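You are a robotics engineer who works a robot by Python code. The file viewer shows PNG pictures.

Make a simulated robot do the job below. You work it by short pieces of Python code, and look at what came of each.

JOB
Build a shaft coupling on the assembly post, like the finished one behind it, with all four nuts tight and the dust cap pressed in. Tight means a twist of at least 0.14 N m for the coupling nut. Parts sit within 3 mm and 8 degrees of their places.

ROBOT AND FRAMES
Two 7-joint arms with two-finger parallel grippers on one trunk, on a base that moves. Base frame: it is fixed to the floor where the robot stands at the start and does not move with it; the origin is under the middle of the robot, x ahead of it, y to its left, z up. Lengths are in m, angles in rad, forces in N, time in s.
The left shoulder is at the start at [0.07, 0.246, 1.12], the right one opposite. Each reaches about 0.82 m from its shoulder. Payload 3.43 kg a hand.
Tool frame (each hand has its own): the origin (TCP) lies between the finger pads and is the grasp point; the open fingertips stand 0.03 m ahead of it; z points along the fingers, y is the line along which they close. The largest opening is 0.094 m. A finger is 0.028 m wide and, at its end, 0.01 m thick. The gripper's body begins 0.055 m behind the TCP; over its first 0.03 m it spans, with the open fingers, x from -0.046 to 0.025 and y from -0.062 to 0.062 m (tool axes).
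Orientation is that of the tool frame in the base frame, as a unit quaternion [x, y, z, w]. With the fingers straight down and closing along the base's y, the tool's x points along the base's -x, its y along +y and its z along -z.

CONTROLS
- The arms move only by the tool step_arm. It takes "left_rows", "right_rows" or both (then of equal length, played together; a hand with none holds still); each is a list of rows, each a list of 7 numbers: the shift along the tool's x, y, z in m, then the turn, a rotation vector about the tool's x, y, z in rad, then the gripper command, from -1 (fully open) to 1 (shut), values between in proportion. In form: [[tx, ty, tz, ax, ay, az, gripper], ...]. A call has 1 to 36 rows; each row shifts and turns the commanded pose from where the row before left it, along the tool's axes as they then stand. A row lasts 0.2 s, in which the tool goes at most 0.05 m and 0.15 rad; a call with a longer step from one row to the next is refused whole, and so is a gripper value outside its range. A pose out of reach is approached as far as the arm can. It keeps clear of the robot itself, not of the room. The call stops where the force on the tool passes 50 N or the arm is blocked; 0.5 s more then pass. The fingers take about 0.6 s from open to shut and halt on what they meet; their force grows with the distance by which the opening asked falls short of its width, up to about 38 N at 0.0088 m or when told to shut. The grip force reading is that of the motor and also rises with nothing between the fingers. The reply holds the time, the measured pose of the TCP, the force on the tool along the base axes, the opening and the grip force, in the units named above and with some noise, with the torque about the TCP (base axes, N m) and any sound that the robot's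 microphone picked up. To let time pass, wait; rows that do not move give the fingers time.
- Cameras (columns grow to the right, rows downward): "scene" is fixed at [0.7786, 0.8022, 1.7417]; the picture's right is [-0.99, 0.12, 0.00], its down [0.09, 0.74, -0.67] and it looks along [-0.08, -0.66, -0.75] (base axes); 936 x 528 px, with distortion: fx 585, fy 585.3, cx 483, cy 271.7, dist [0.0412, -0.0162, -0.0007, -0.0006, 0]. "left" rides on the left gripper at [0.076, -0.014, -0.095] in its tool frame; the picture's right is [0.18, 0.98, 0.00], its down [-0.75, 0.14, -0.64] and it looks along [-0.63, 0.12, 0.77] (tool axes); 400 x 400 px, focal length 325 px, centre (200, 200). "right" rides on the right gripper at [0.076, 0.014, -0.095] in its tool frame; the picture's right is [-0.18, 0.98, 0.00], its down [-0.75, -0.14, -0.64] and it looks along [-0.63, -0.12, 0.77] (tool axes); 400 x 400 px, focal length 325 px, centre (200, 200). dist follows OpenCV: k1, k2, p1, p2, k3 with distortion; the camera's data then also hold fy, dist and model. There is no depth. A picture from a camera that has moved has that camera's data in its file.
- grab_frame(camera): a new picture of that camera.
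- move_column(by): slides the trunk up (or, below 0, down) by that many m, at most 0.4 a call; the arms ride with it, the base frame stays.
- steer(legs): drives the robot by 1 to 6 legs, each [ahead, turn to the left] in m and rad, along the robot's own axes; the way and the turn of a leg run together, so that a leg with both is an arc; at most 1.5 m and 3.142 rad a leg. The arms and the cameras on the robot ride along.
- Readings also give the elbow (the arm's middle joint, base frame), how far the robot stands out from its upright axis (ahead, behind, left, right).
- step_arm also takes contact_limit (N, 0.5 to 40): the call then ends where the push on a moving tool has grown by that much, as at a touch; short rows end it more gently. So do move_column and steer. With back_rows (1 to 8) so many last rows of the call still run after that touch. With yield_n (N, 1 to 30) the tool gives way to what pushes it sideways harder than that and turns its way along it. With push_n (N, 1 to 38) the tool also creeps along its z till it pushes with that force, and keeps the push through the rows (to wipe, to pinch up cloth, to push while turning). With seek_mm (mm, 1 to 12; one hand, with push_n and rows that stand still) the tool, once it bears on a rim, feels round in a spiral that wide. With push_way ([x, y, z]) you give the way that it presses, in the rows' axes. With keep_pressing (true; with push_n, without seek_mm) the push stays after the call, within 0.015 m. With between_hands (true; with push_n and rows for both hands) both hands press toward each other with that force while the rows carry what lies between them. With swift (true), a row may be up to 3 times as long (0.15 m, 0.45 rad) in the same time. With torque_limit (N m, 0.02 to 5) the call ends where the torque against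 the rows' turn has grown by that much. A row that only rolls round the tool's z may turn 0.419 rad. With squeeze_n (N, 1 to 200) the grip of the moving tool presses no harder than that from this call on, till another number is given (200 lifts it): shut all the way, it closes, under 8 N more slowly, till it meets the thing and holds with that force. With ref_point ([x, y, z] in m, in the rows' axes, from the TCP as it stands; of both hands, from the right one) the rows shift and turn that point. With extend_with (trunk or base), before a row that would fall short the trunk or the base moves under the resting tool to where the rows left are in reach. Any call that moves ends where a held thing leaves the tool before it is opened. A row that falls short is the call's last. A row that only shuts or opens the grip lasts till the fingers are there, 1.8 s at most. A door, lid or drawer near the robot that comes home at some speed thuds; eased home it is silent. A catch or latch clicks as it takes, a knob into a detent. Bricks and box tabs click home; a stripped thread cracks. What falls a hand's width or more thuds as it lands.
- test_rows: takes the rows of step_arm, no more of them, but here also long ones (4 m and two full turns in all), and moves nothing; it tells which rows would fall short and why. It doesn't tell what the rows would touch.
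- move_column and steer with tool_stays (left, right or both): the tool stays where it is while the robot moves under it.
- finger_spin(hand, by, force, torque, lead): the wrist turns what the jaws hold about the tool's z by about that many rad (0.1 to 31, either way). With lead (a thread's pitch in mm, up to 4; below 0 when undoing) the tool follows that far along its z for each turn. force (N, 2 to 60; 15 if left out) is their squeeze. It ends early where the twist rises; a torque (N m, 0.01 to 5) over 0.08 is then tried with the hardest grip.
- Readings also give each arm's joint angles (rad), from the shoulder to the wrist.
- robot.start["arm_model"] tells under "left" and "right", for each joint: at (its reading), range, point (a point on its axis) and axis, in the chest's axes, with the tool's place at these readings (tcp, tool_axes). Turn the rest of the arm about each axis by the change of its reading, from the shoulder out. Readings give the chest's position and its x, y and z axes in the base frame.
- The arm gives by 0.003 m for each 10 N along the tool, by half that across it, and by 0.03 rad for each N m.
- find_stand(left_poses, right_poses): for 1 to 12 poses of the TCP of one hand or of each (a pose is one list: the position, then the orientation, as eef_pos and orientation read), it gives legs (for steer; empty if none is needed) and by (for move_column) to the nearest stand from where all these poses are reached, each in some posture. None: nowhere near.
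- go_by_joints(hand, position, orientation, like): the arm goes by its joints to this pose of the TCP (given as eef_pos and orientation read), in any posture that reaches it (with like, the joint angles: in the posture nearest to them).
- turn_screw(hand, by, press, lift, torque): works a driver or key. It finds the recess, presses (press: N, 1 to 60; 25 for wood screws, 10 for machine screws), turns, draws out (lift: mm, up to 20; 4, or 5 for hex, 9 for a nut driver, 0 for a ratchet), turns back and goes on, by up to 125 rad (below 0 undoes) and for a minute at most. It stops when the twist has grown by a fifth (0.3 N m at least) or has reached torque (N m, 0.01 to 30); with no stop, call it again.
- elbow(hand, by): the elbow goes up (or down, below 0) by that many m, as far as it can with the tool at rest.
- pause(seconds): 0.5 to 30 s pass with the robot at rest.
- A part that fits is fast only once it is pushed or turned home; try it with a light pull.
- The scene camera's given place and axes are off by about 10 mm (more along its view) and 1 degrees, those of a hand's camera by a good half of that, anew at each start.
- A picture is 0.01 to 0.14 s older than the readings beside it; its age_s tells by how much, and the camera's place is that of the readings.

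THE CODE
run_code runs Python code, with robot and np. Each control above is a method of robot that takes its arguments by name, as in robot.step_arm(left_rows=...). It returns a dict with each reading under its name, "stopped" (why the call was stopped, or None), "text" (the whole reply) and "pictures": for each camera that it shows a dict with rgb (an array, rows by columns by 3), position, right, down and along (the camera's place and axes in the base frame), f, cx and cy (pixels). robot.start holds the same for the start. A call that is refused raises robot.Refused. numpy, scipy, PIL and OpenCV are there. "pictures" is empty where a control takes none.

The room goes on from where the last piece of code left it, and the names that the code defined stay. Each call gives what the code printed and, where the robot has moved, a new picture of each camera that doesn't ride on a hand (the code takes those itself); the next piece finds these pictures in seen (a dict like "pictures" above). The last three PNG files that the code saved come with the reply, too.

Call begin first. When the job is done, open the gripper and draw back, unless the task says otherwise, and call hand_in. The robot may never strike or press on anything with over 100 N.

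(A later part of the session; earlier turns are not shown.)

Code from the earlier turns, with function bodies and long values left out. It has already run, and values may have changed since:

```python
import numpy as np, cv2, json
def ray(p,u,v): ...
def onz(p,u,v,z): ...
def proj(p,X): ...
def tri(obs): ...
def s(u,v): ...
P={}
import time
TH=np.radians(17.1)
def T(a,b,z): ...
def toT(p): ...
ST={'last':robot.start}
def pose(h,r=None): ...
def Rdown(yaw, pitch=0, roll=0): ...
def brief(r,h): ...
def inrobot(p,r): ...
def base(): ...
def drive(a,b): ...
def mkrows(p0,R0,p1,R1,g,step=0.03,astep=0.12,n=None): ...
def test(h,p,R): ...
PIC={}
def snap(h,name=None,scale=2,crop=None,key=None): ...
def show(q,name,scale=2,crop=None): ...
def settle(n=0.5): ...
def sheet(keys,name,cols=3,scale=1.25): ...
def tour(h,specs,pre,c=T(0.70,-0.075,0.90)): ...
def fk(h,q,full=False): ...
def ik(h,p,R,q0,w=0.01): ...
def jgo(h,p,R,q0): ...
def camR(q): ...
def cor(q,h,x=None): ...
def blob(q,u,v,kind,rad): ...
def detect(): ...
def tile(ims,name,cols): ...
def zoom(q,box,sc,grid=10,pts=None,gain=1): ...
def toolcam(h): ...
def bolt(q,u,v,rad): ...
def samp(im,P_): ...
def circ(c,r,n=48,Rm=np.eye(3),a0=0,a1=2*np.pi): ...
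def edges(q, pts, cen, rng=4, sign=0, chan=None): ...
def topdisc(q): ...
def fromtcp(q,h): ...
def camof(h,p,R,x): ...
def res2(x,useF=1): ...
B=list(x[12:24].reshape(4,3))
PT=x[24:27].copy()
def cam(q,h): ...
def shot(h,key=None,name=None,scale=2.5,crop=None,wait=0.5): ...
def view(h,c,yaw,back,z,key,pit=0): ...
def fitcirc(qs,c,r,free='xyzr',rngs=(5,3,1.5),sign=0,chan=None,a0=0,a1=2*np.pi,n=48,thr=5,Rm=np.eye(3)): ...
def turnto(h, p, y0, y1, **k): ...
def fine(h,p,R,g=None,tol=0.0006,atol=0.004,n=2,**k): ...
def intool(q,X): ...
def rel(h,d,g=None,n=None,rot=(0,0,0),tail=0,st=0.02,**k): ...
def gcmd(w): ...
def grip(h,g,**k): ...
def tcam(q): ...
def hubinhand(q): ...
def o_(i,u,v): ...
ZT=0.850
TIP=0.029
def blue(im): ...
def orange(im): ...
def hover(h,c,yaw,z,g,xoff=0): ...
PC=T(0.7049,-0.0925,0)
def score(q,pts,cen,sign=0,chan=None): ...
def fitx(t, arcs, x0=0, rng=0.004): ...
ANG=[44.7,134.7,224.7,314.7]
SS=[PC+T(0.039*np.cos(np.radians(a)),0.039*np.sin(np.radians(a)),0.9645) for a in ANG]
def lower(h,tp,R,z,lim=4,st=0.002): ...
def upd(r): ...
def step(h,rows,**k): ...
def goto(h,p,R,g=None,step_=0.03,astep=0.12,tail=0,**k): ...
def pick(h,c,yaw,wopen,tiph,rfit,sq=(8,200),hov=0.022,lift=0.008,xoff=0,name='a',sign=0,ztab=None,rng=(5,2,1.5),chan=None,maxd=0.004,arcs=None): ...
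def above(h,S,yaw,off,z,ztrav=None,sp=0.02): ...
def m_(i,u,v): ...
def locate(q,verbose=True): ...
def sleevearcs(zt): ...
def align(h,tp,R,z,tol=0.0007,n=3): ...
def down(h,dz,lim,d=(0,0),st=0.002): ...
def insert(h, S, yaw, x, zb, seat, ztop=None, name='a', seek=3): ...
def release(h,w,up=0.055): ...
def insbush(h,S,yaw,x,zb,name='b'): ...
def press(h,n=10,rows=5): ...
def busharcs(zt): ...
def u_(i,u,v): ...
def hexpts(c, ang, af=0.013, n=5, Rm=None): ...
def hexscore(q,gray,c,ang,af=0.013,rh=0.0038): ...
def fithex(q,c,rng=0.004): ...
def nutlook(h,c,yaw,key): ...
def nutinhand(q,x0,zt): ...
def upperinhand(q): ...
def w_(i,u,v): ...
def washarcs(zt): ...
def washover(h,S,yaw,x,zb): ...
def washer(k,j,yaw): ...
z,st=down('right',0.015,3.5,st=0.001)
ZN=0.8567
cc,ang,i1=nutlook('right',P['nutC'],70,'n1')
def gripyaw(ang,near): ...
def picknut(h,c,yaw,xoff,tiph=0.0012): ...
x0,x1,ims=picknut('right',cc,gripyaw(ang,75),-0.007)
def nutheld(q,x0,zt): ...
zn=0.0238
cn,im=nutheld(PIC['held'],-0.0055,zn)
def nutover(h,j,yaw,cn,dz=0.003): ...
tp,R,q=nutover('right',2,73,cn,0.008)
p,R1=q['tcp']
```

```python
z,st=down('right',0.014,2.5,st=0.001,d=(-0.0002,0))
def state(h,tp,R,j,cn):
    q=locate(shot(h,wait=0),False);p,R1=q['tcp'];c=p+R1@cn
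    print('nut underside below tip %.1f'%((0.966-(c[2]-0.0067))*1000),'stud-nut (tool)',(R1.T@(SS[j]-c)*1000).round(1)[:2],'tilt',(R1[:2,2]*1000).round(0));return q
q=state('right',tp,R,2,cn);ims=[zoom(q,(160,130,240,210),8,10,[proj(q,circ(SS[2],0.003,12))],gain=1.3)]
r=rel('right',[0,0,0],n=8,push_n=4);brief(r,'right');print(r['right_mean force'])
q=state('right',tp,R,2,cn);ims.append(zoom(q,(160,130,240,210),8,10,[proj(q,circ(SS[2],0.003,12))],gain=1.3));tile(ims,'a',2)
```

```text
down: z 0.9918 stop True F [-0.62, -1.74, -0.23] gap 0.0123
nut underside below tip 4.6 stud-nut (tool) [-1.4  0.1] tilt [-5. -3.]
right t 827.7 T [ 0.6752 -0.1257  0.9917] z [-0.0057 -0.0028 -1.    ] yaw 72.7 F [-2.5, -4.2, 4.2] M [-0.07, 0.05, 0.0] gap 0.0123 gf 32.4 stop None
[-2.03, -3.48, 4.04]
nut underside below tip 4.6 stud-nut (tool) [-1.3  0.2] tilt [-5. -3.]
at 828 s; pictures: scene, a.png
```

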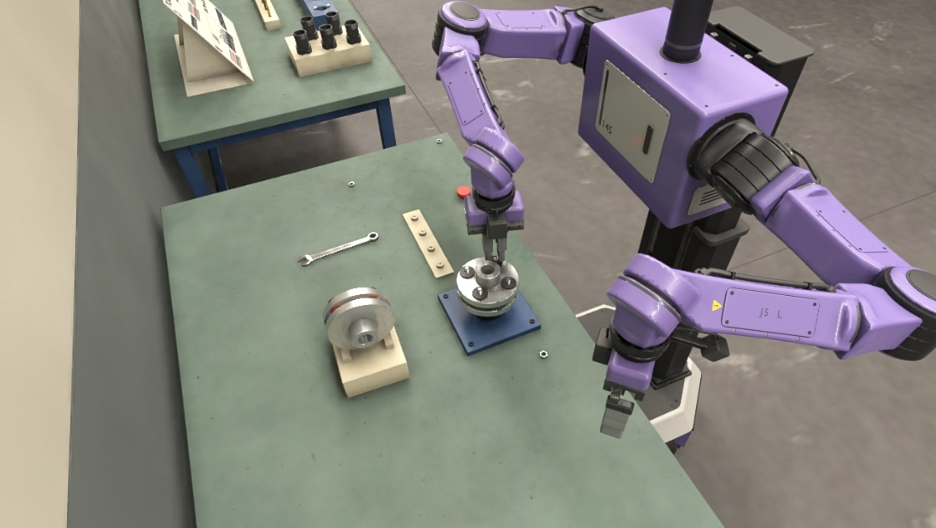

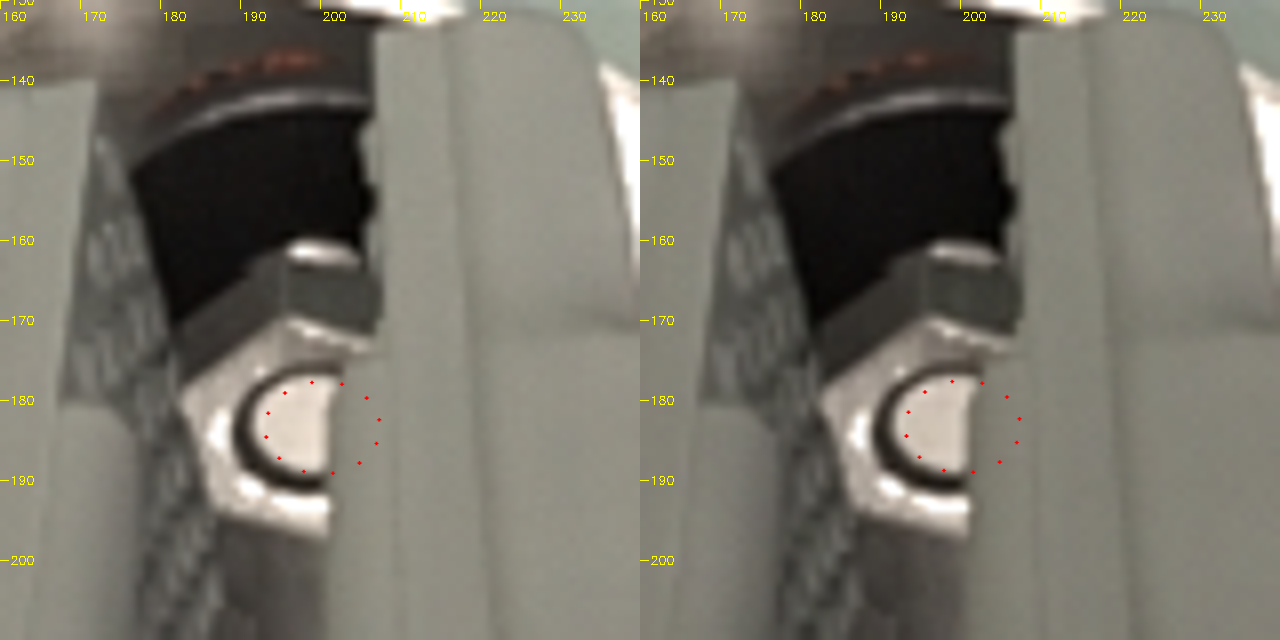

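```python
def ftool(h,r,cn,mean=False):
    p,R=pose(h,r);F=R.T@np.array(r[h+'_mean force'] if mean and h+'_mean force' in r else r[h+'_force']);M=R.T@np.array(r[h+'_wrist_torque'])
    Mn=M-np.cross(cn,F);return F,Mn
def yawof(h): R=pose(h)[1];return np.degrees(np.arctan2(-R[0,1],R[1,1])-TH)
def turn(h,deg,cn,g,dz=0,n=None,d=(0,0),tail=0,**k):
    a=np.radians(deg);n=n or int(np.ceil(abs(a)/0.14))
    rows=[[float(d[0]/n),float(d[1]/n),float(dz/n),0,0,float(a/n),g]]*n+[[0,0,0,0,0,0,g]]*tail
    return step(h,rows,ref_point=[float(v) for v in cn],**k)
def rep(h,tag,r,cn):
    F,M=ftool(h,r,cn,True);print(tag,'t %.0f z %.4f yaw %.1f'%(r['time_s'],pose(h)[0][2],yawof(h)),'F',F.round(1),'M',M.round(2),'gap',r[h+'_finger_gap'],'gf',r[h+'_grip_force'],'STOP' if r['stopped'] else '')
t0=time.time()
r=turn('right',58,cn,1,n=10,push_n=4,torque_limit=0.15);rep('right','stroke',r,cn)
r=settle();rep('right','rest',r,cn)
q=state('right',tp,R,2,cn);tile([zoom(q,(50,0,350,300),2.2),zoom(q,(160,130,240,210),8,10,[proj(q,circ(SS[2],0.003,12))],gain=1.3)],'a',2);print(time.time()-t0)
```

```text
stroke t 830 z 0.9914 yaw 15.2 F [ 2.7  0.1 -3.4] M [ 0.05 -0.03 -0.01] gap 0.0123 gf 32.7 
rest t 831 z 0.9914 yaw 15.1 F [ 1.9  0.9 -4.1] M [-0.01  0.03 -0.03] gap 0.0123 gf 33.5 
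nut underside below tip 4.7 stud-nut (tool) [-0.4  0.1] tilt [-8. -2.]
9.271322250366211
at 831 s; pictures: scene, a.png
```

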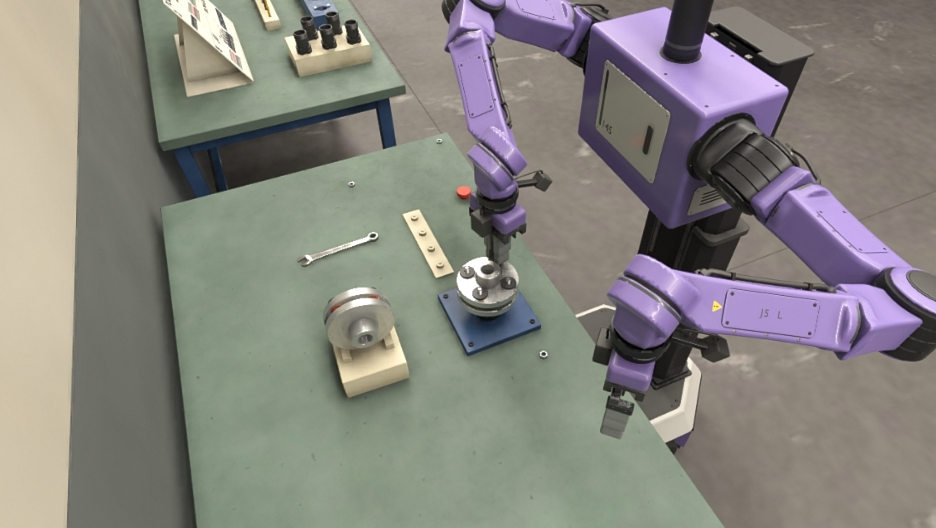

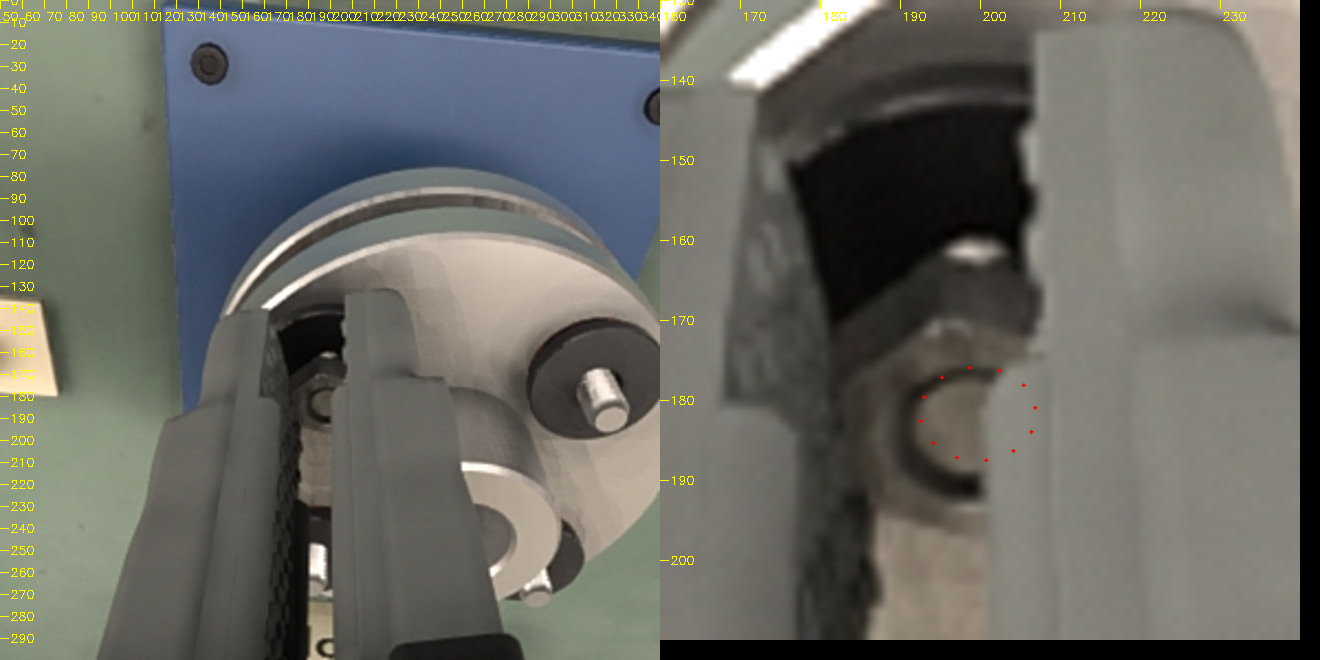

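```python
GO=gcmd(0.021)
r=step('right',[[0,0,0,0,0,0,GO]]);rep('right','open',r,cn)
r=rel('right',[0.002,0,0],n=1);cn2=cn-[0.002,0,0]
r=turn('right',-60,cn2,GO,tail=1);rep('right','back',r,cn2)
q=locate(shot('right'));t=tcam(q)
c0,a,s=fithex(t,np.array([cn2[0],0,cn[2]]),0.003);print(c0,np.degrees(a)%60,s, intool(q,SS[2]))
tile([zoom(q,(50,0,350,300),2.2),zoom(t,(160,135,240,215),8,10,[proj(q,circ(SS[2],0.003,12)),proj(t,hexpts(c0,a)[0])],gain=1.3)],'a',2)
```

```text
open t 832 z 0.9913 yaw 14.9 F [-0.2 -0.1  0. ] M [-0.02 -0.03 -0.01] gap 0.0209 gf 0.2 
back t 835 z 0.9894 yaw 75.0 F [0.3 1.  0. ] M [0.02 0.   0.01] gap 0.0209 gf 0.1 
locate 2 screws [ 0.3  0.5 -0.4] [-0.2  0.1  0.2]
[-0.0073  0.0006  0.0238] 30.134829080741575 10.944388749192548 [-0.0078  0.0016  0.0238]
at 835 s; pictures: scene, a.png
```

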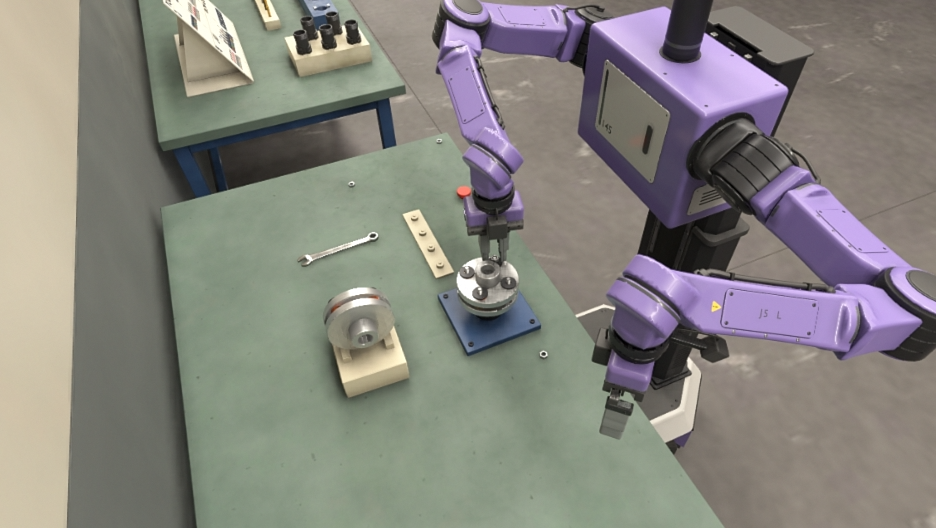

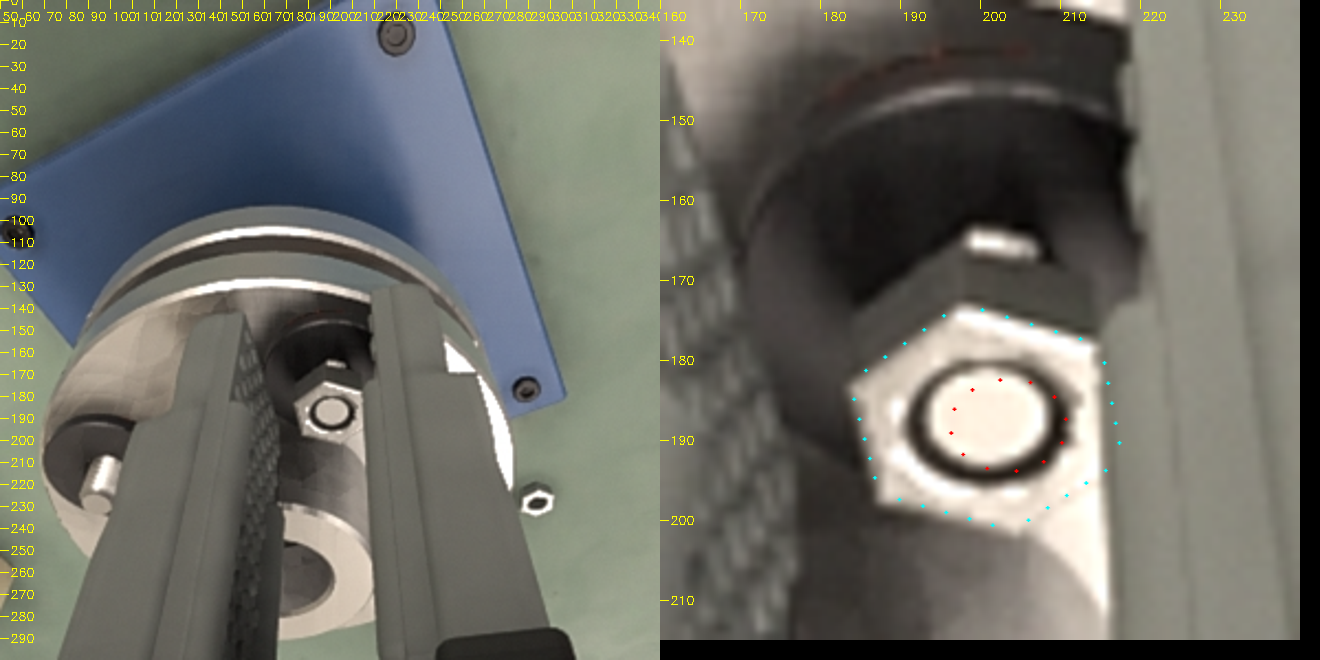

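```python
def stroke(h,cn,gs,tl=0.12,dz=0.0008,lead=0.0002,deg=60,verbose=True):
    step(h,[[0,0,0,0,0,0,gs]])
    y0=yawof(h)
    r=turn(h,deg,cn,gs,dz=dz,n=8,tail=2,torque_limit=tl)
    if verbose: rep(h,'turn',r,cn)
    return r,(y0-yawof(h)+180)%360-180
def back(h,cn,deg=60,dz=-0.0006,d=(0,0)):
    step(h,[[0,0,0,0,0,0,GO]])
    return turn(h,-deg,cn,GO,dz=dz,d=d,n=8,tail=1)
cn=cn2.copy();cn[1]=0
GS=gcmd(0.008)
t0=time.time();ims=[]
for i in range(6):
    r,a=stroke('right',cn,GS)
    if r['stopped']: break
    if i==5:
        r=rel('right',[0,0,-0.002],n=2,tail=3);rep('right','pull',r,cn);rel('right',[0,0,0.002],n=2)
    r=back('right',cn)
    q=shot('right',wait=0);ims.append(zoom(q,(165,140,235,210),6,10,gain=1.2))
tile(ims,'a',3);print(time.time()-t0)
```

```text
turn t 839 z 0.9893 yaw 15.1 F [-0.6 -0.4 -2.9] M [-0.04  0.04 -0.03] gap 0.0124 gf 18.3 
turn t 845 z 0.9910 yaw 14.8 F [ 1.7  0.5 -3.3] M [-0.01 -0.05 -0.01] gap 0.0123 gf 18.5 
turn t 851 z 0.9882 yaw 15.2 F [ 1.8 -0.7 -2.6] M [-0.04  0.02 -0.02] gap 0.0126 gf 19.0 
turn t 856 z 0.9891 yaw 15.3 F [ 1.  -0.5 -0.1] M [ 0.   -0.01 -0.01] gap 0.0123 gf 19.1 
turn t 862 z 0.9899 yaw 14.7 F [-0.5  0.2 -3. ] M [ 0.01 -0.02 -0.09] gap 0.0123 gf 18.4 
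turn t 868 z 0.9904 yaw 15.3 F [ 0.1  1.  -0.2] M [-0.    0.02 -0.04] gap 0.0123 gf 18.2 
pull t 869 z 0.9904 yaw 15.4 F [ 0.3 -0.2  2.1] M [-0.02  0.02  0.07] gap 0.0123 gf 18.8 
63.8763267993927
at 872 s; pictures: scene, a.png
```

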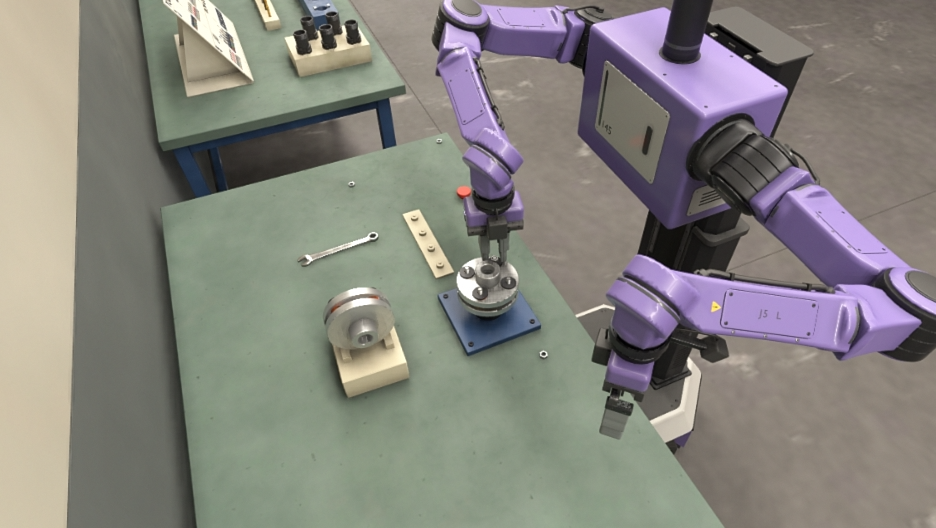

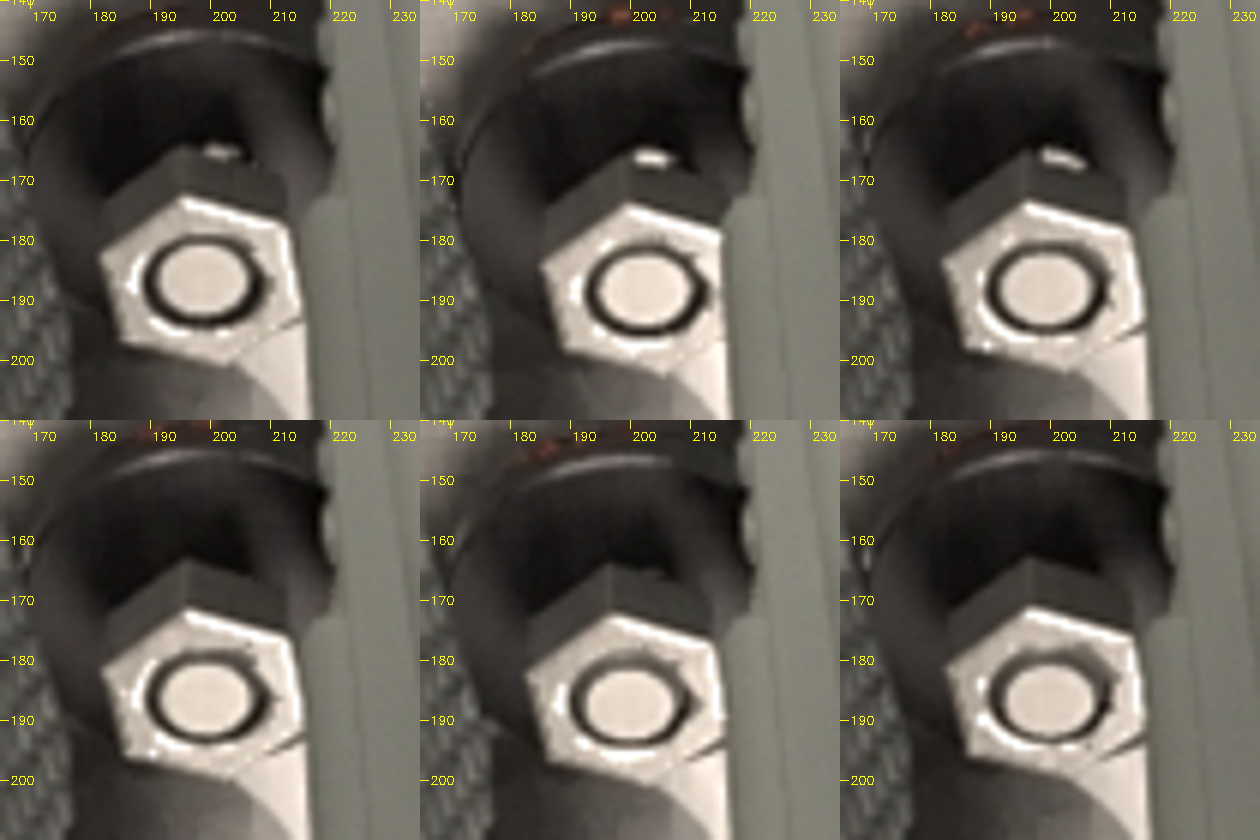

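```python
NS={}  # strokes made per stud
NS[2]=7
def recentre(h,j,cn,yaw0,zt):
    # correction (tool x,y,z and turn) that puts the stud at cn and the hand at its start yaw and height
    q=locate(shot(h,wait=0),False);p,R1=q['tcp']
    zs=p[2]-0.966
    c,r_,e=fitcirc([tcam(q)],intool(q,SS[j]),0.0031,'xy',sign=-1,rngs=(3.5,2,1.5),a0=np.pi/2,a1=3*np.pi/2,n=20)
    d=c[:2]-cn[:2];m=intool(q,SS[j])[:2]-cn[:2]
    if np.linalg.norm(d-m)>0.0016: d=m
    return q,d,p[2]-zt,(yawof(h)-yaw0+180)%360-180
def rundown(h,j,cn,yaw0,nmax,tl=0.12,show_=6):
    ims=[];stopped=False
    for i in range(nmax):
        zt=max(0.9598-0.000208*NS[j],0.955)+TIP+0.0012
        q,d,dz,dy=recentre(h,j,cn,yaw0,zt);ims.append(zoom(q,(165,140,235,210),6,10,gain=1.2))
        if np.linalg.norm(d)>0.003 or abs(dz)>0.004: print('far off',d,dz);break
        if np.linalg.norm(d)>0.0009 or abs(dz)>0.0012 or abs(dy)>1.5:
            turn(h,dy if abs(dy)>1 else 0,cn,GO,dz=dz*0.6,d=d*0.7,n=1,tail=1)
        r,a=stroke(h,cn,GS,tl=tl,verbose=False);F,M=ftool(h,r,cn,True);NS[j]+=a/60
        print('%d: d %s dz %.1f a %.0f F %s Mz %.2f gap %.4f'%(round(NS[j]),(d*1000).round(1),dz*1000,a,F.round(1),M[2],r[h+'_finger_gap']))
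        if r['stopped']: print(r['stopped']);stopped=True;break
        back(h,cn)
    if stopped: ims.append(zoom(shot(h,wait=0),(165,140,235,210),6,10,gain=1.2))
    tile(ims[-show_:],'a',3);return stopped
rundown('right',2,cn,75,12)
```

```text
8: d [0.5 0.3] dz 1.4 a 60 F [ 0.2  0.9 -2.7] Mz 0.01 gap 0.0126
9: d [-0.  -0.1] dz 0.7 a 60 F [-0.2  0.1 -0.3] Mz 0.03 gap 0.0123
10: d [0.2 0.1] dz 0.5 a 60 F [-1.7  0.8 -0.4] Mz -0.00 gap 0.0121
11: d [-0.1  0.6] dz 1.2 a 60 F [ 0.2  1.4 -0.4] Mz -0.00 gap 0.0124
12: d [0.2 0.2] dz 1.5 a 60 F [ 1.7 -0.  -3. ] Mz -0.01 gap 0.0123
13: d [-0.8  1.8] dz 0.7 a 60 F [-2.6  1.4 -0.1] Mz -0.01 gap 0.0125
14: d [ 0.3 -0.9] dz 0.9 a 60 F [-0.2 -1.  -2.8] Mz -0.03 gap 0.0124
15: d [-1.7 -0.4] dz 0.6 a 60 F [-3.  -1.6 -2.7] Mz -0.00 gap 0.0122
16: d [ 0.2 -0.2] dz 0.1 a 60 F [-2.6 -0.2 -0.1] Mz -0.02 gap 0.0123
17: d [-0.9  0.1] dz 0.9 a 60 F [-0.1 -1.6 -1. ] Mz -0.02 gap 0.0125
18: d [ 1.3 -0.2] dz 0.7 a 60 F [ 1.6 -0.5 -2.9] Mz -0.00 gap 0.0122
19: d [-0.2 -0.5] dz 0.1 a 60 F [ 2.2  0.7 -0.2] Mz -0.05 gap 0.0122
at 947 s; pictures: scene, a.png
```

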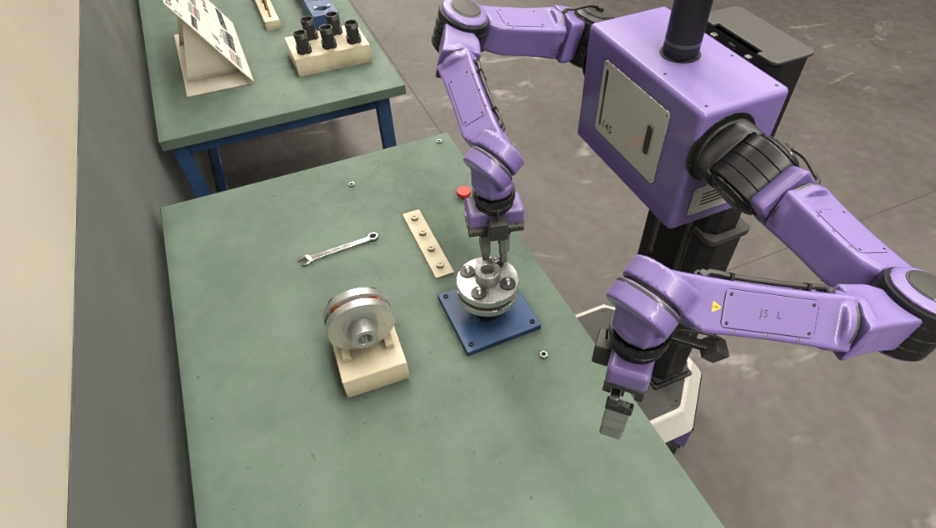

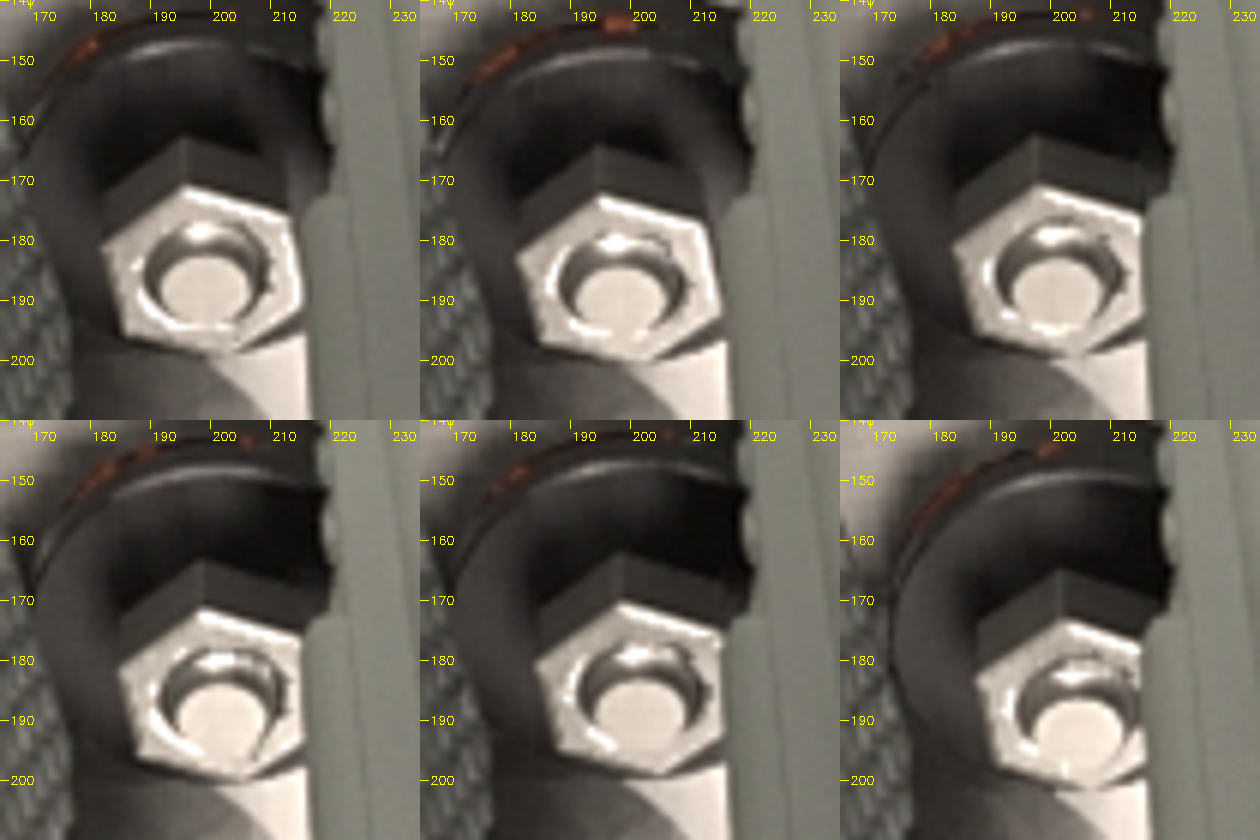

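```python
def nutopen(q,c0):
    # nut's top face between open jaws, in the tool frame: near edges and the unhidden flat
    t=tcam(q);gray=t['rgb'].astype(float)[...,0]*0.7+t['rgb'][...,2]*0.3;sg=1 if q['h']=='right' else -1
    f=lambda g:np.mean(np.sign(g)*np.sqrt(np.abs(g)))
    def mod(a):
        P0,N=hexpts(np.zeros(3),np.pi/2+a,n=7);m=(N[:,0]>0.4)|((sg*N[:,1]<-0.2));return P0[m],N[m]
    def sc(x,y,M):
        c=np.array([x,y,c0[2]]);P0,N=M
        return f(samp(gray,proj(t,c+P0-N*0.0005))-samp(gray,proj(t,c+P0+N*0.0005)))
    M=mod(0);s,x,y=max((sc(x,y,M),x,y) for x in c0[0]+np.arange(-0.003,0.0031,0.0004) for y in np.arange(-0.003,0.0031,0.0004))
    best=(-9,)
    for a in np.radians(np.arange(-12,13,2)):
        M=mod(a);best=max(best,max((sc(x+dx,y+dy,M),x+dx,y+dy,a) for dx in (-.0004,-.0002,0,.0002,.0004) for dy in (-.0004,-.0002,0,.0002,.0004)))
    s,x,y,a=best;c=np.array([x,y,c0[2]]);return c,np.degrees(a),s,proj(t,c+mod(a)[0])
def rundown(h,j,cn,yaw0,nmax,tl=0.12,show_=6):
    ims=[];stopped=False
    for i in range(nmax):
        u=max(0.9598-0.000208*NS[j],0.9548);zt=u+TIP+0.0014
        q=locate(shot(h,wait=0),False);p=q['tcp'][0];dz=p[2]-zt
        c,an,s,pts=nutopen(q,np.array([cn[0],0,p[2]-(u+0.0067)]));d=c[:2]-cn[:2];dy=(yawof(h)-yaw0+180)%360-180
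        ims.append(zoom(q,(165,125 if h=='left' else 140,235,195 if h=='left' else 210),6,10,[pts],gain=1.2))
        if s<5: d=intool(q,SS[j])[:2]-cn[:2]
        if np.linalg.norm(d)>0.0035 or abs(dz)>0.004 or abs(an)>10: print('far off',d,dz,an,s);break
        if abs(d[0])>0.0012 or abs(d[1])>0.0007 or abs(dz)>0.0012 or abs(dy)>1.5:
            turn(h,dy if abs(dy)>1 else 0,cn,GO,dz=dz*0.6,d=d*[0.5,0.7],n=1,tail=1)
        r,a=stroke(h,cn,GS,tl=tl,verbose=False);F,M=ftool(h,r,cn,True);NS[j]+=a/60
        print('%d: d %s dz %.1f an %.0f s %.0f a %.0f F %s Mz %.2f gap %.4f'%(round(NS[j]),(d*1000).round(1),dz*1000,an,s,a,F.round(1),M[2],r[h+'_finger_gap']))
        if r['stopped']: stopped=True;break
        back(h,cn)
    if stopped: ims.append(zoom(shot(h,wait=0),(165,140,235,210),6,10,gain=1.2))
    tile(ims[-show_:],'a',3);return stopped
rundown('right',2,cn,75,10)
```

```text
20: d [-1.  1.] dz 0.7 an 0 s 10 a 60 F [-0.2 -2.  -4. ] Mz -0.03 gap 0.0124
21: d [-0.4  2.2] dz -0.0 an -2 s 9 a 60 F [ 0.3  0.8 -0.4] Mz -0.00 gap 0.0125
22: d [-0.6  1.2] dz 0.3 an 0 s 10 a 60 F [-0.7 -1.  -3. ] Mz -0.03 gap 0.0122
23: d [-0.4  0.4] dz 0.3 an 0 s 10 a 61 F [-0.4 -1.2 -3.5] Mz -0.05 gap 0.0123
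  >> stopped in row 7 (right hand): the torque grew by the amount asked; the commanded pose is now the measured one
24: d [-0.4  0.4] dz 0.8 an 0 s 10 a 47 F [ 0.4 -1.2 -1.1] Mz 0.06 gap 0.0123
at 979 s; pictures: scene, a.png
```

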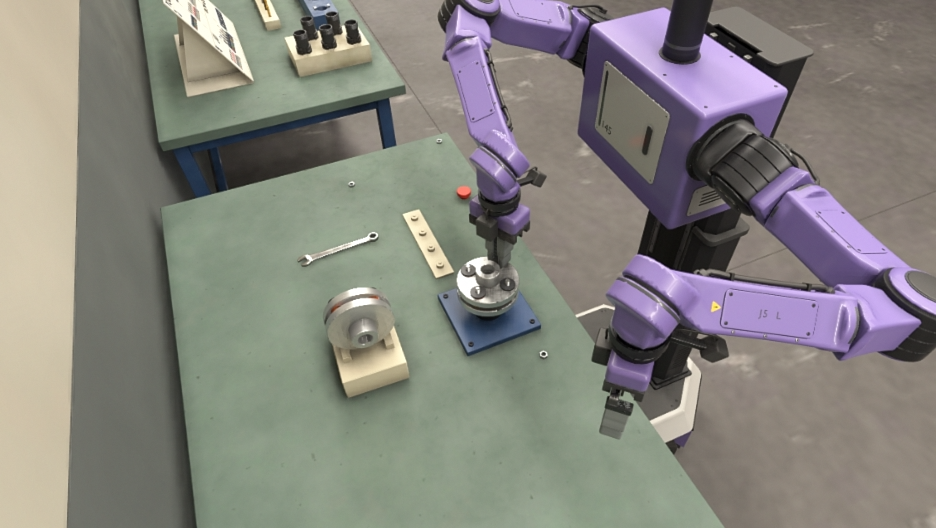

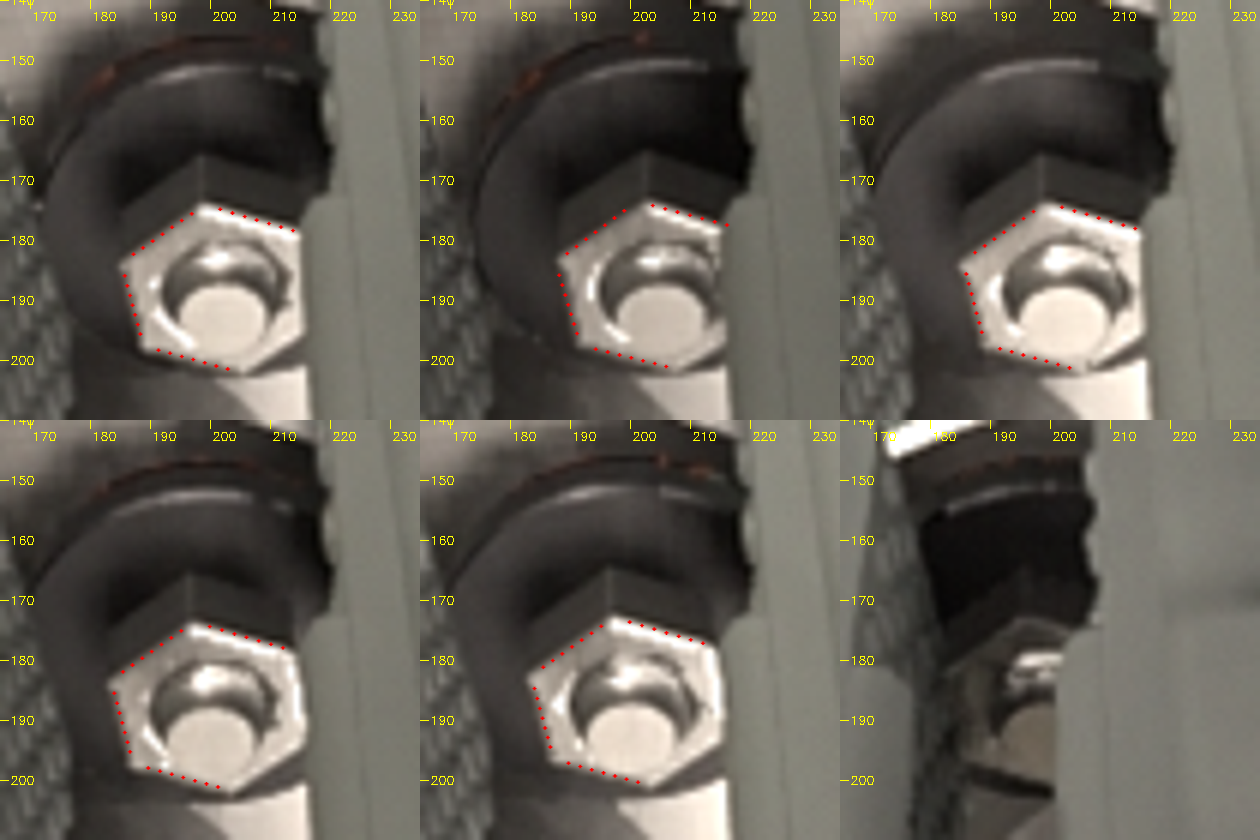

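```python
def meanM(h,cn,n=3):
    Fs=[];Ms=[]
    for i in range(n):
        r=settle();p,R=pose(h,r);Fs.append(R.T@np.array(r[h+'_mean force']));Ms.append(R.T@np.array(r[h+'_wrist_torque']))
    F=np.mean(Fs,0);M=np.mean(Ms,0)-np.cross([cn[0],cn[1],cn[2]+0.003],F);return F,M
r=step('right',[[0,0,0,0,0,0,1]]);print(meanM('right',cn),yawof('right'))
for i in range(5):
    r=turn('right',3,cn,1,n=2,tail=1);F,M=meanM('right',cn);print('yaw %.1f'%yawof('right'),F.round(1),M.round(3),ST['last']['right_finger_gap'])
    if abs(M[2])>0.22: break
```

```text
(array([ 0.5797, -0.438 , -0.4087]), array([0.0894, 0.0004, 0.0271])) 28.544917537691667
yaw 25.5 [ 2.6 -0.7  0.1] [ 0.018 -0.024 -0.032] 0.0121
yaw 22.7 [ 2.7 -1.9  0.1] [-0.049 -0.007 -0.037] 0.0121
yaw 19.6 [ 0.5  0.3 -0.3] [-0.007 -0.014 -0.018] 0.0121
yaw 16.7 [ 0.6 -0.4 -0.3] [ 0.022 -0.028 -0.046] 0.0121
yaw 13.8 [ 0.5  0.1 -0.1] [ 0.012 -0.001 -0.042] 0.0121
at 993 s; pictures: scene
```

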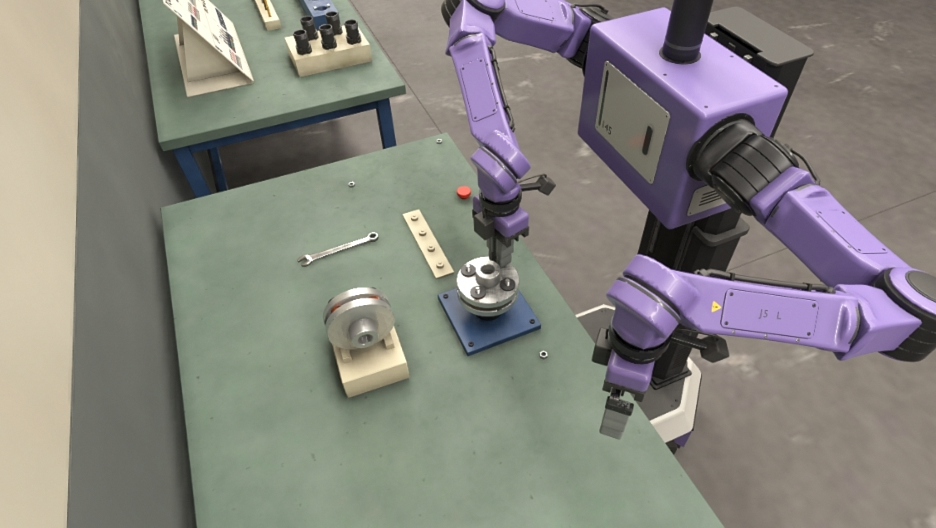

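```python
NS[2]+=0.25
step('right',[[0,0,0,0,0,0,GO]])
turn('right',-31,cn,GO,tail=1)
pz=pose('right')[0].copy()
rel('right',[0,0,-0.04],st=0.01)
goto('right',np.r_[PC[:2],1.04],Rdown(45),g=-1)
view('right',PT,10,0.02,1.035,'b0');view('right',PT,100,0.02,1.035,'b1')
ims=[]
for i in range(2):
    q=locate(PIC['b%d'%i]);PIC['bl%d'%i]=q;u,v=proj(q,PT)[0]
    ims.append(zoom(q,(u-110,v-130,u+110,v+90),3.2,10,[proj(q,SS)]))
tile(ims,'a',2)
```

```text
locate 0 screws [0. 0. 0.] [0. 0. 0.]
locate 0 screws [0. 0. 0.] [0. 0. 0.]
at 1003 s; pictures: scene, a.png
```

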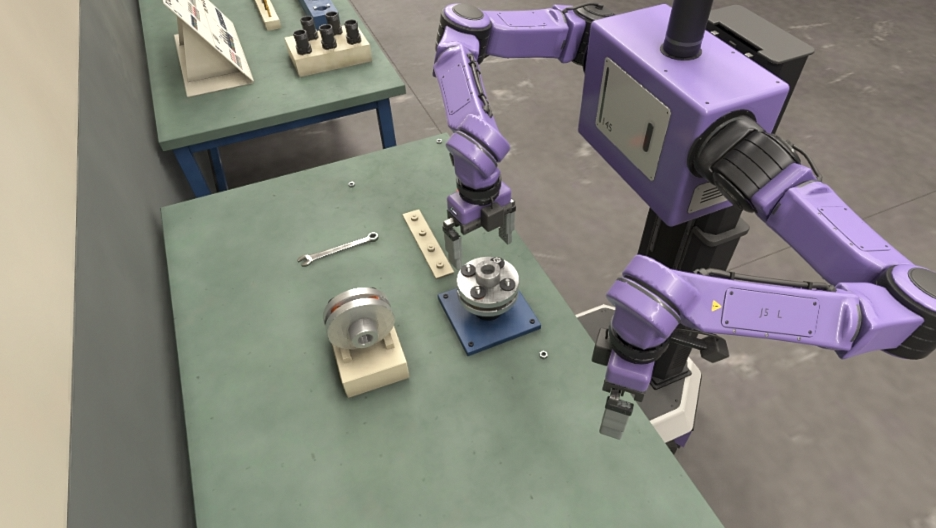

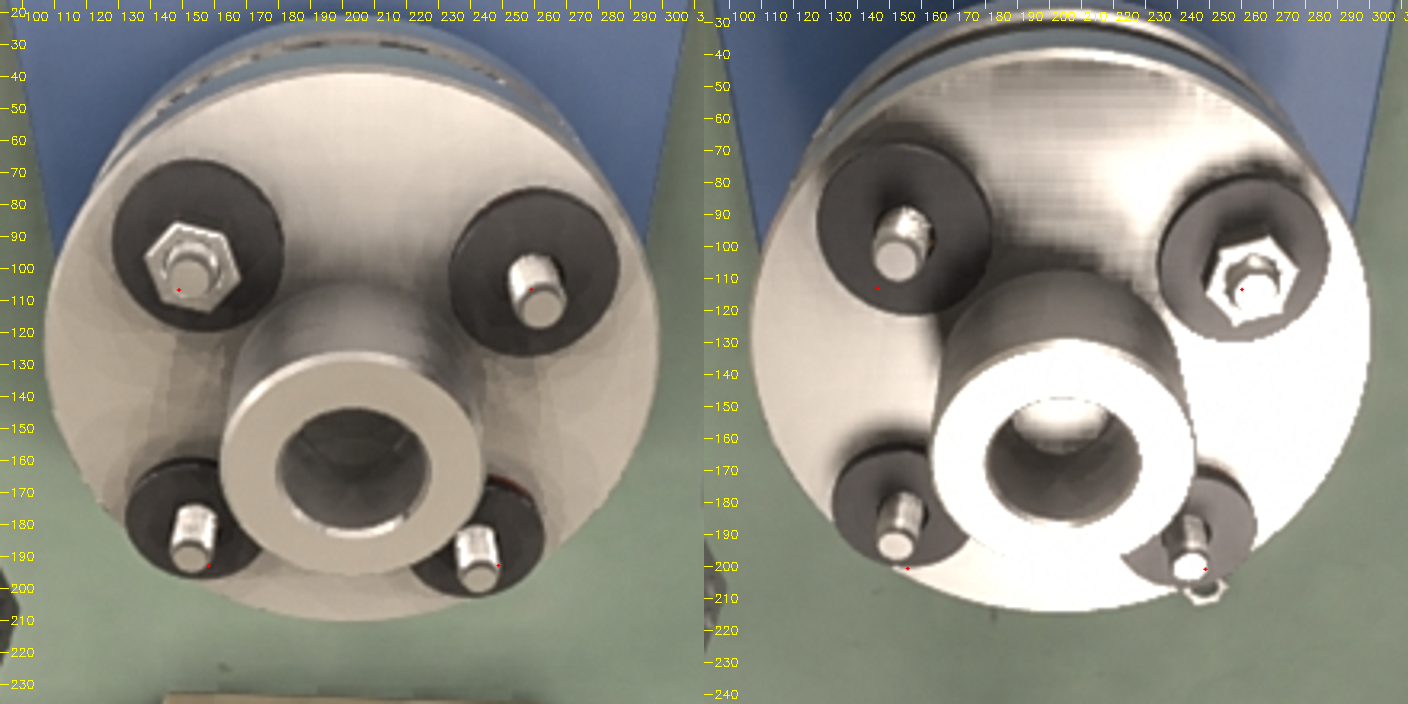

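```python
def hubpose(q,tips):
    X=np.array([toT(onz(q,u,v,0.966)) for u,v in tips]);c=X.mean(0)
    a=np.degrees(np.arctan2(X[:,1]-c[1],X[:,0]-c[0]));print(c,(a%90).round(1));return (a%90).mean()
q=PIC['bl0'];u,v=proj(q,PT)[0];x0,y0=int(u-110),int(v-130)
print(hubpose(q,[(x0+a/3.2,y0+b/3.2) for a,b in [(189,279),(540,308),(190,556),(481,577)]]))
q=PIC['bl1'];u,v=proj(q,PT)[0];x0,y0=int(u-110),int(v-130)
print(hubpose(q,[(x0+(a-704)/3.2,y0+b/3.2) for a,b in [(897,261),(1259,290),(895,545),(1190,567)]]))
```

```text
[ 0.7053 -0.0933  0.966 ] [39.8 39.4 39.1 39.8]
39.51930873900605
[ 0.7046 -0.0951  0.966 ] [39.7 39.5 39.3 39.1]
39.419418653241976
at 1003 s; pictures: none, as the robot has not moved
```

```python
def studat(a): return PC+T(0.039*np.cos(np.radians(a)),0.039*np.sin(np.radians(a)),0.966)
def tonut(h,S,yaw,cn,u=0.9548):
    R=Rdown(yaw);tp=np.r_[S[:2],0]-R@[cn[0],0,0]
    goto(h,tp+[0,0,1.025],R,g=GO);goto(h,tp+[0,0,1.002],R,step_=0.005)
    q,d=align(h,tp,R,1.002,tol=0.0008,n=2)
    z,st=down(h,q['tcp'][0][2]-(u+TIP+0.0014),3)
    q=locate(shot(h,wait=0),False);c,an,s,pts=nutopen(q,np.array([cn[0],0,q['tcp'][0][2]-(u+0.0067)]));print('nut at',(c*1000).round(1),an,s)
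    return c,an,zoom(q,(165,125 if h=='left' else 140,235,195 if h=='left' else 210),8,10,[pts],gain=1.2),st
c,an,im,st=tonut('right',studat(219.5),73.8,cn)
assert not st and np.linalg.norm(c[:2]-cn[:2])<0.0025
step('right',[[0,0,0,0,0,0,GS]])
p,R1=pose('right');d=R1.T@(SS[2]-studat(219.5));print(d)
r=rel('right',[d[0],d[1],0],n=4,tail=3);rep('right','drawn',r,cn)
q=locate(shot('right',wait=0));print(intool(q,SS[2]))
tile([im,zoom(q,(50,0,350,300),2,0,[proj(q,SS)])],'a',2)
```

```text
align [-0.5 -0.9 -0.4] tilt [ 4. -1.]
align [-0.2 -0.6 -0.6] tilt [-4. -1.]
down: z 0.9859 stop False F [0.18, -0.38, 2.13] gap 0.0209
nut at [-7.1  0.2 24.5] 0.0 9.877469590030543
[ 0.0019 -0.003  -0.    ]
drawn t 1012 z 0.9860 yaw 74.2 F [-4.3  4.1 -2.3] M [ 0.11  0.02 -0.1 ] gap 0.0127 gf 17.5 
locate 2 screws [-1.1 -0.5  0.1] [ 0.6 -0.  -0.6]
[-0.0054 -0.0023  0.0199]
at 1012 s; pictures: scene, a.png
```

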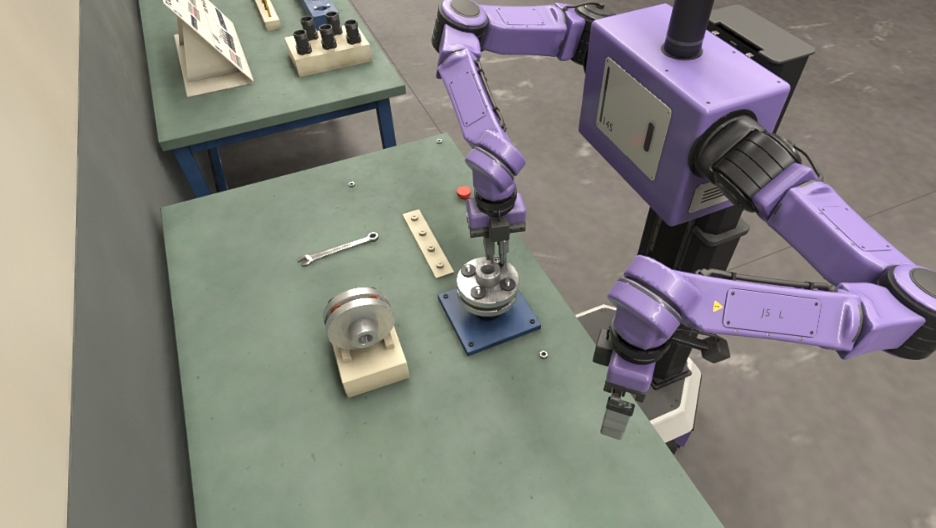

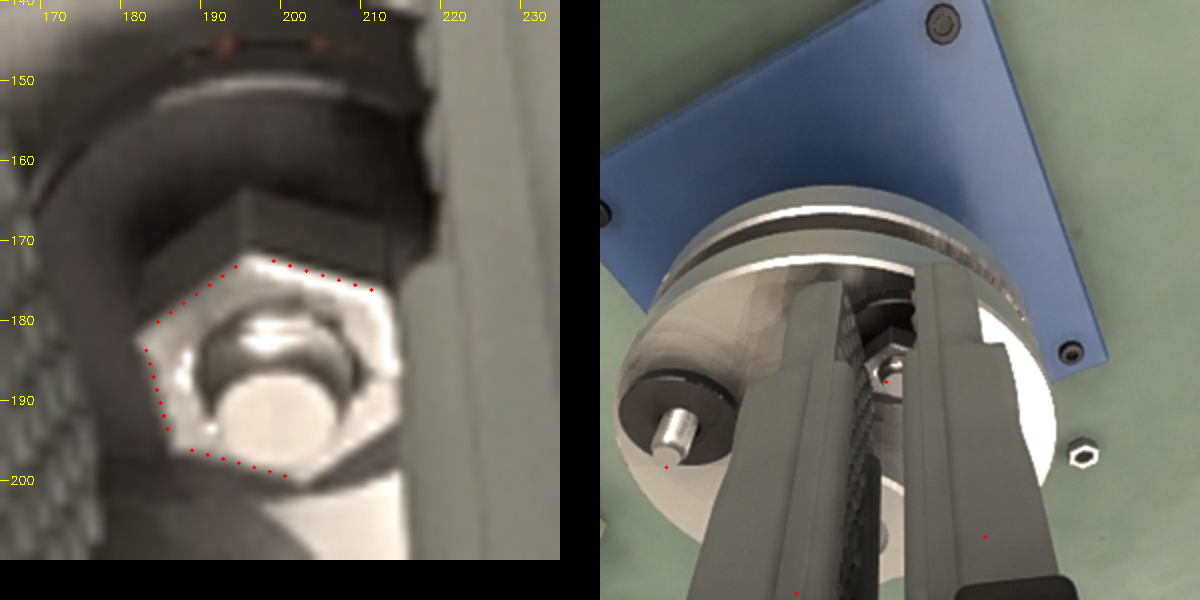

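```python
def hubturn(q,j):
    # turn of the hub from a free neighbouring stud tip / this nut, by the located camera
    p,R1=q['tcp'];c=p+R1@np.array([cn[0],0,cn[2]]);d=toT(c-PC);return np.degrees(np.arctan2(d[1],d[0]))%360-ANG[j]
rel('right',[-0.0012,0.0018,0],n=2,tail=1);rep('right','eased',settle(),cn)
step('right',[[0,0,0,0,0,0,GO]]);rel('right',[0,0,-0.0013],n=1,tail=1)
q=locate(shot('right'));c,an,s,pts=nutopen(q,np.array([cn[0],0,q['tcp'][0][2]-0.9625]));print(c,an,ST['last']['right_mean force'],q['tcp'][0][2])
p,R1=q['tcp'];d=toT(p+R1@c-PC);print('nut angle',np.degrees(np.arctan2(d[1],d[0]))%360,np.hypot(*d[:2]))
rel('right',[c[0]-cn[0],c[1],0],n=1,tail=1)
step('right',[[0,0,0,0,0,0,1]])
tg=R1.T@T(-np.sin(np.radians(222)),np.cos(np.radians(222)),0)
for i in range(5):
    rel('right',[tg[0]*0.0012,tg[1]*0.0012,0],n=1,tail=1);F,M=meanM('right',cn,1);q=locate(shot('right',wait=0),False)
    print('Ftan %.1f'%(F@tg),F.round(1),M.round(2),'turn %.1f'%hubturn(q,2))
    if abs(F@tg)>9 or hubturn(q,2)>-0.7: break
tile([zoom(q,(50,0,350,300),3,0,[proj(q,SS)])],'a',2)
```

```text
eased t 1013 z 0.9860 yaw 74.0 F [-2.3  0.9 -2.5] M [ 0.    0.01 -0.08] gap 0.0126 gf 18.1 
locate 3 screws [-0.7 -1.2 -0.1] [ 0.4 -0.3  0. ]
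[-0.0069  0.0022  0.0242] 0.0 [0.09, -0.22, -0.06] 0.9867387520360064
nut angle 220.11667626248007 0.039527406389237074
Ftan 0.1 [-1.6 -1.1 -2.5] [ 0.01  0.04 -0.01] turn -4.3
Ftan -2.0 [-2.2  1.  -3.1] [ 0.03  0.1  -0.  ] turn -4.0
Ftan -4.2 [-4.4  2.2 -0.5] [ 0.03  0.   -0.05] turn -3.9
Ftan -4.9 [-4.5  2.9 -0.1] [ 0.04  0.02 -0.1 ] turn -3.3
Ftan -5.2 [-6.4  2.1 -0.1] [ 0.02  0.01 -0.06] turn -2.3
at 1021 s; pictures: scene, a.png
```

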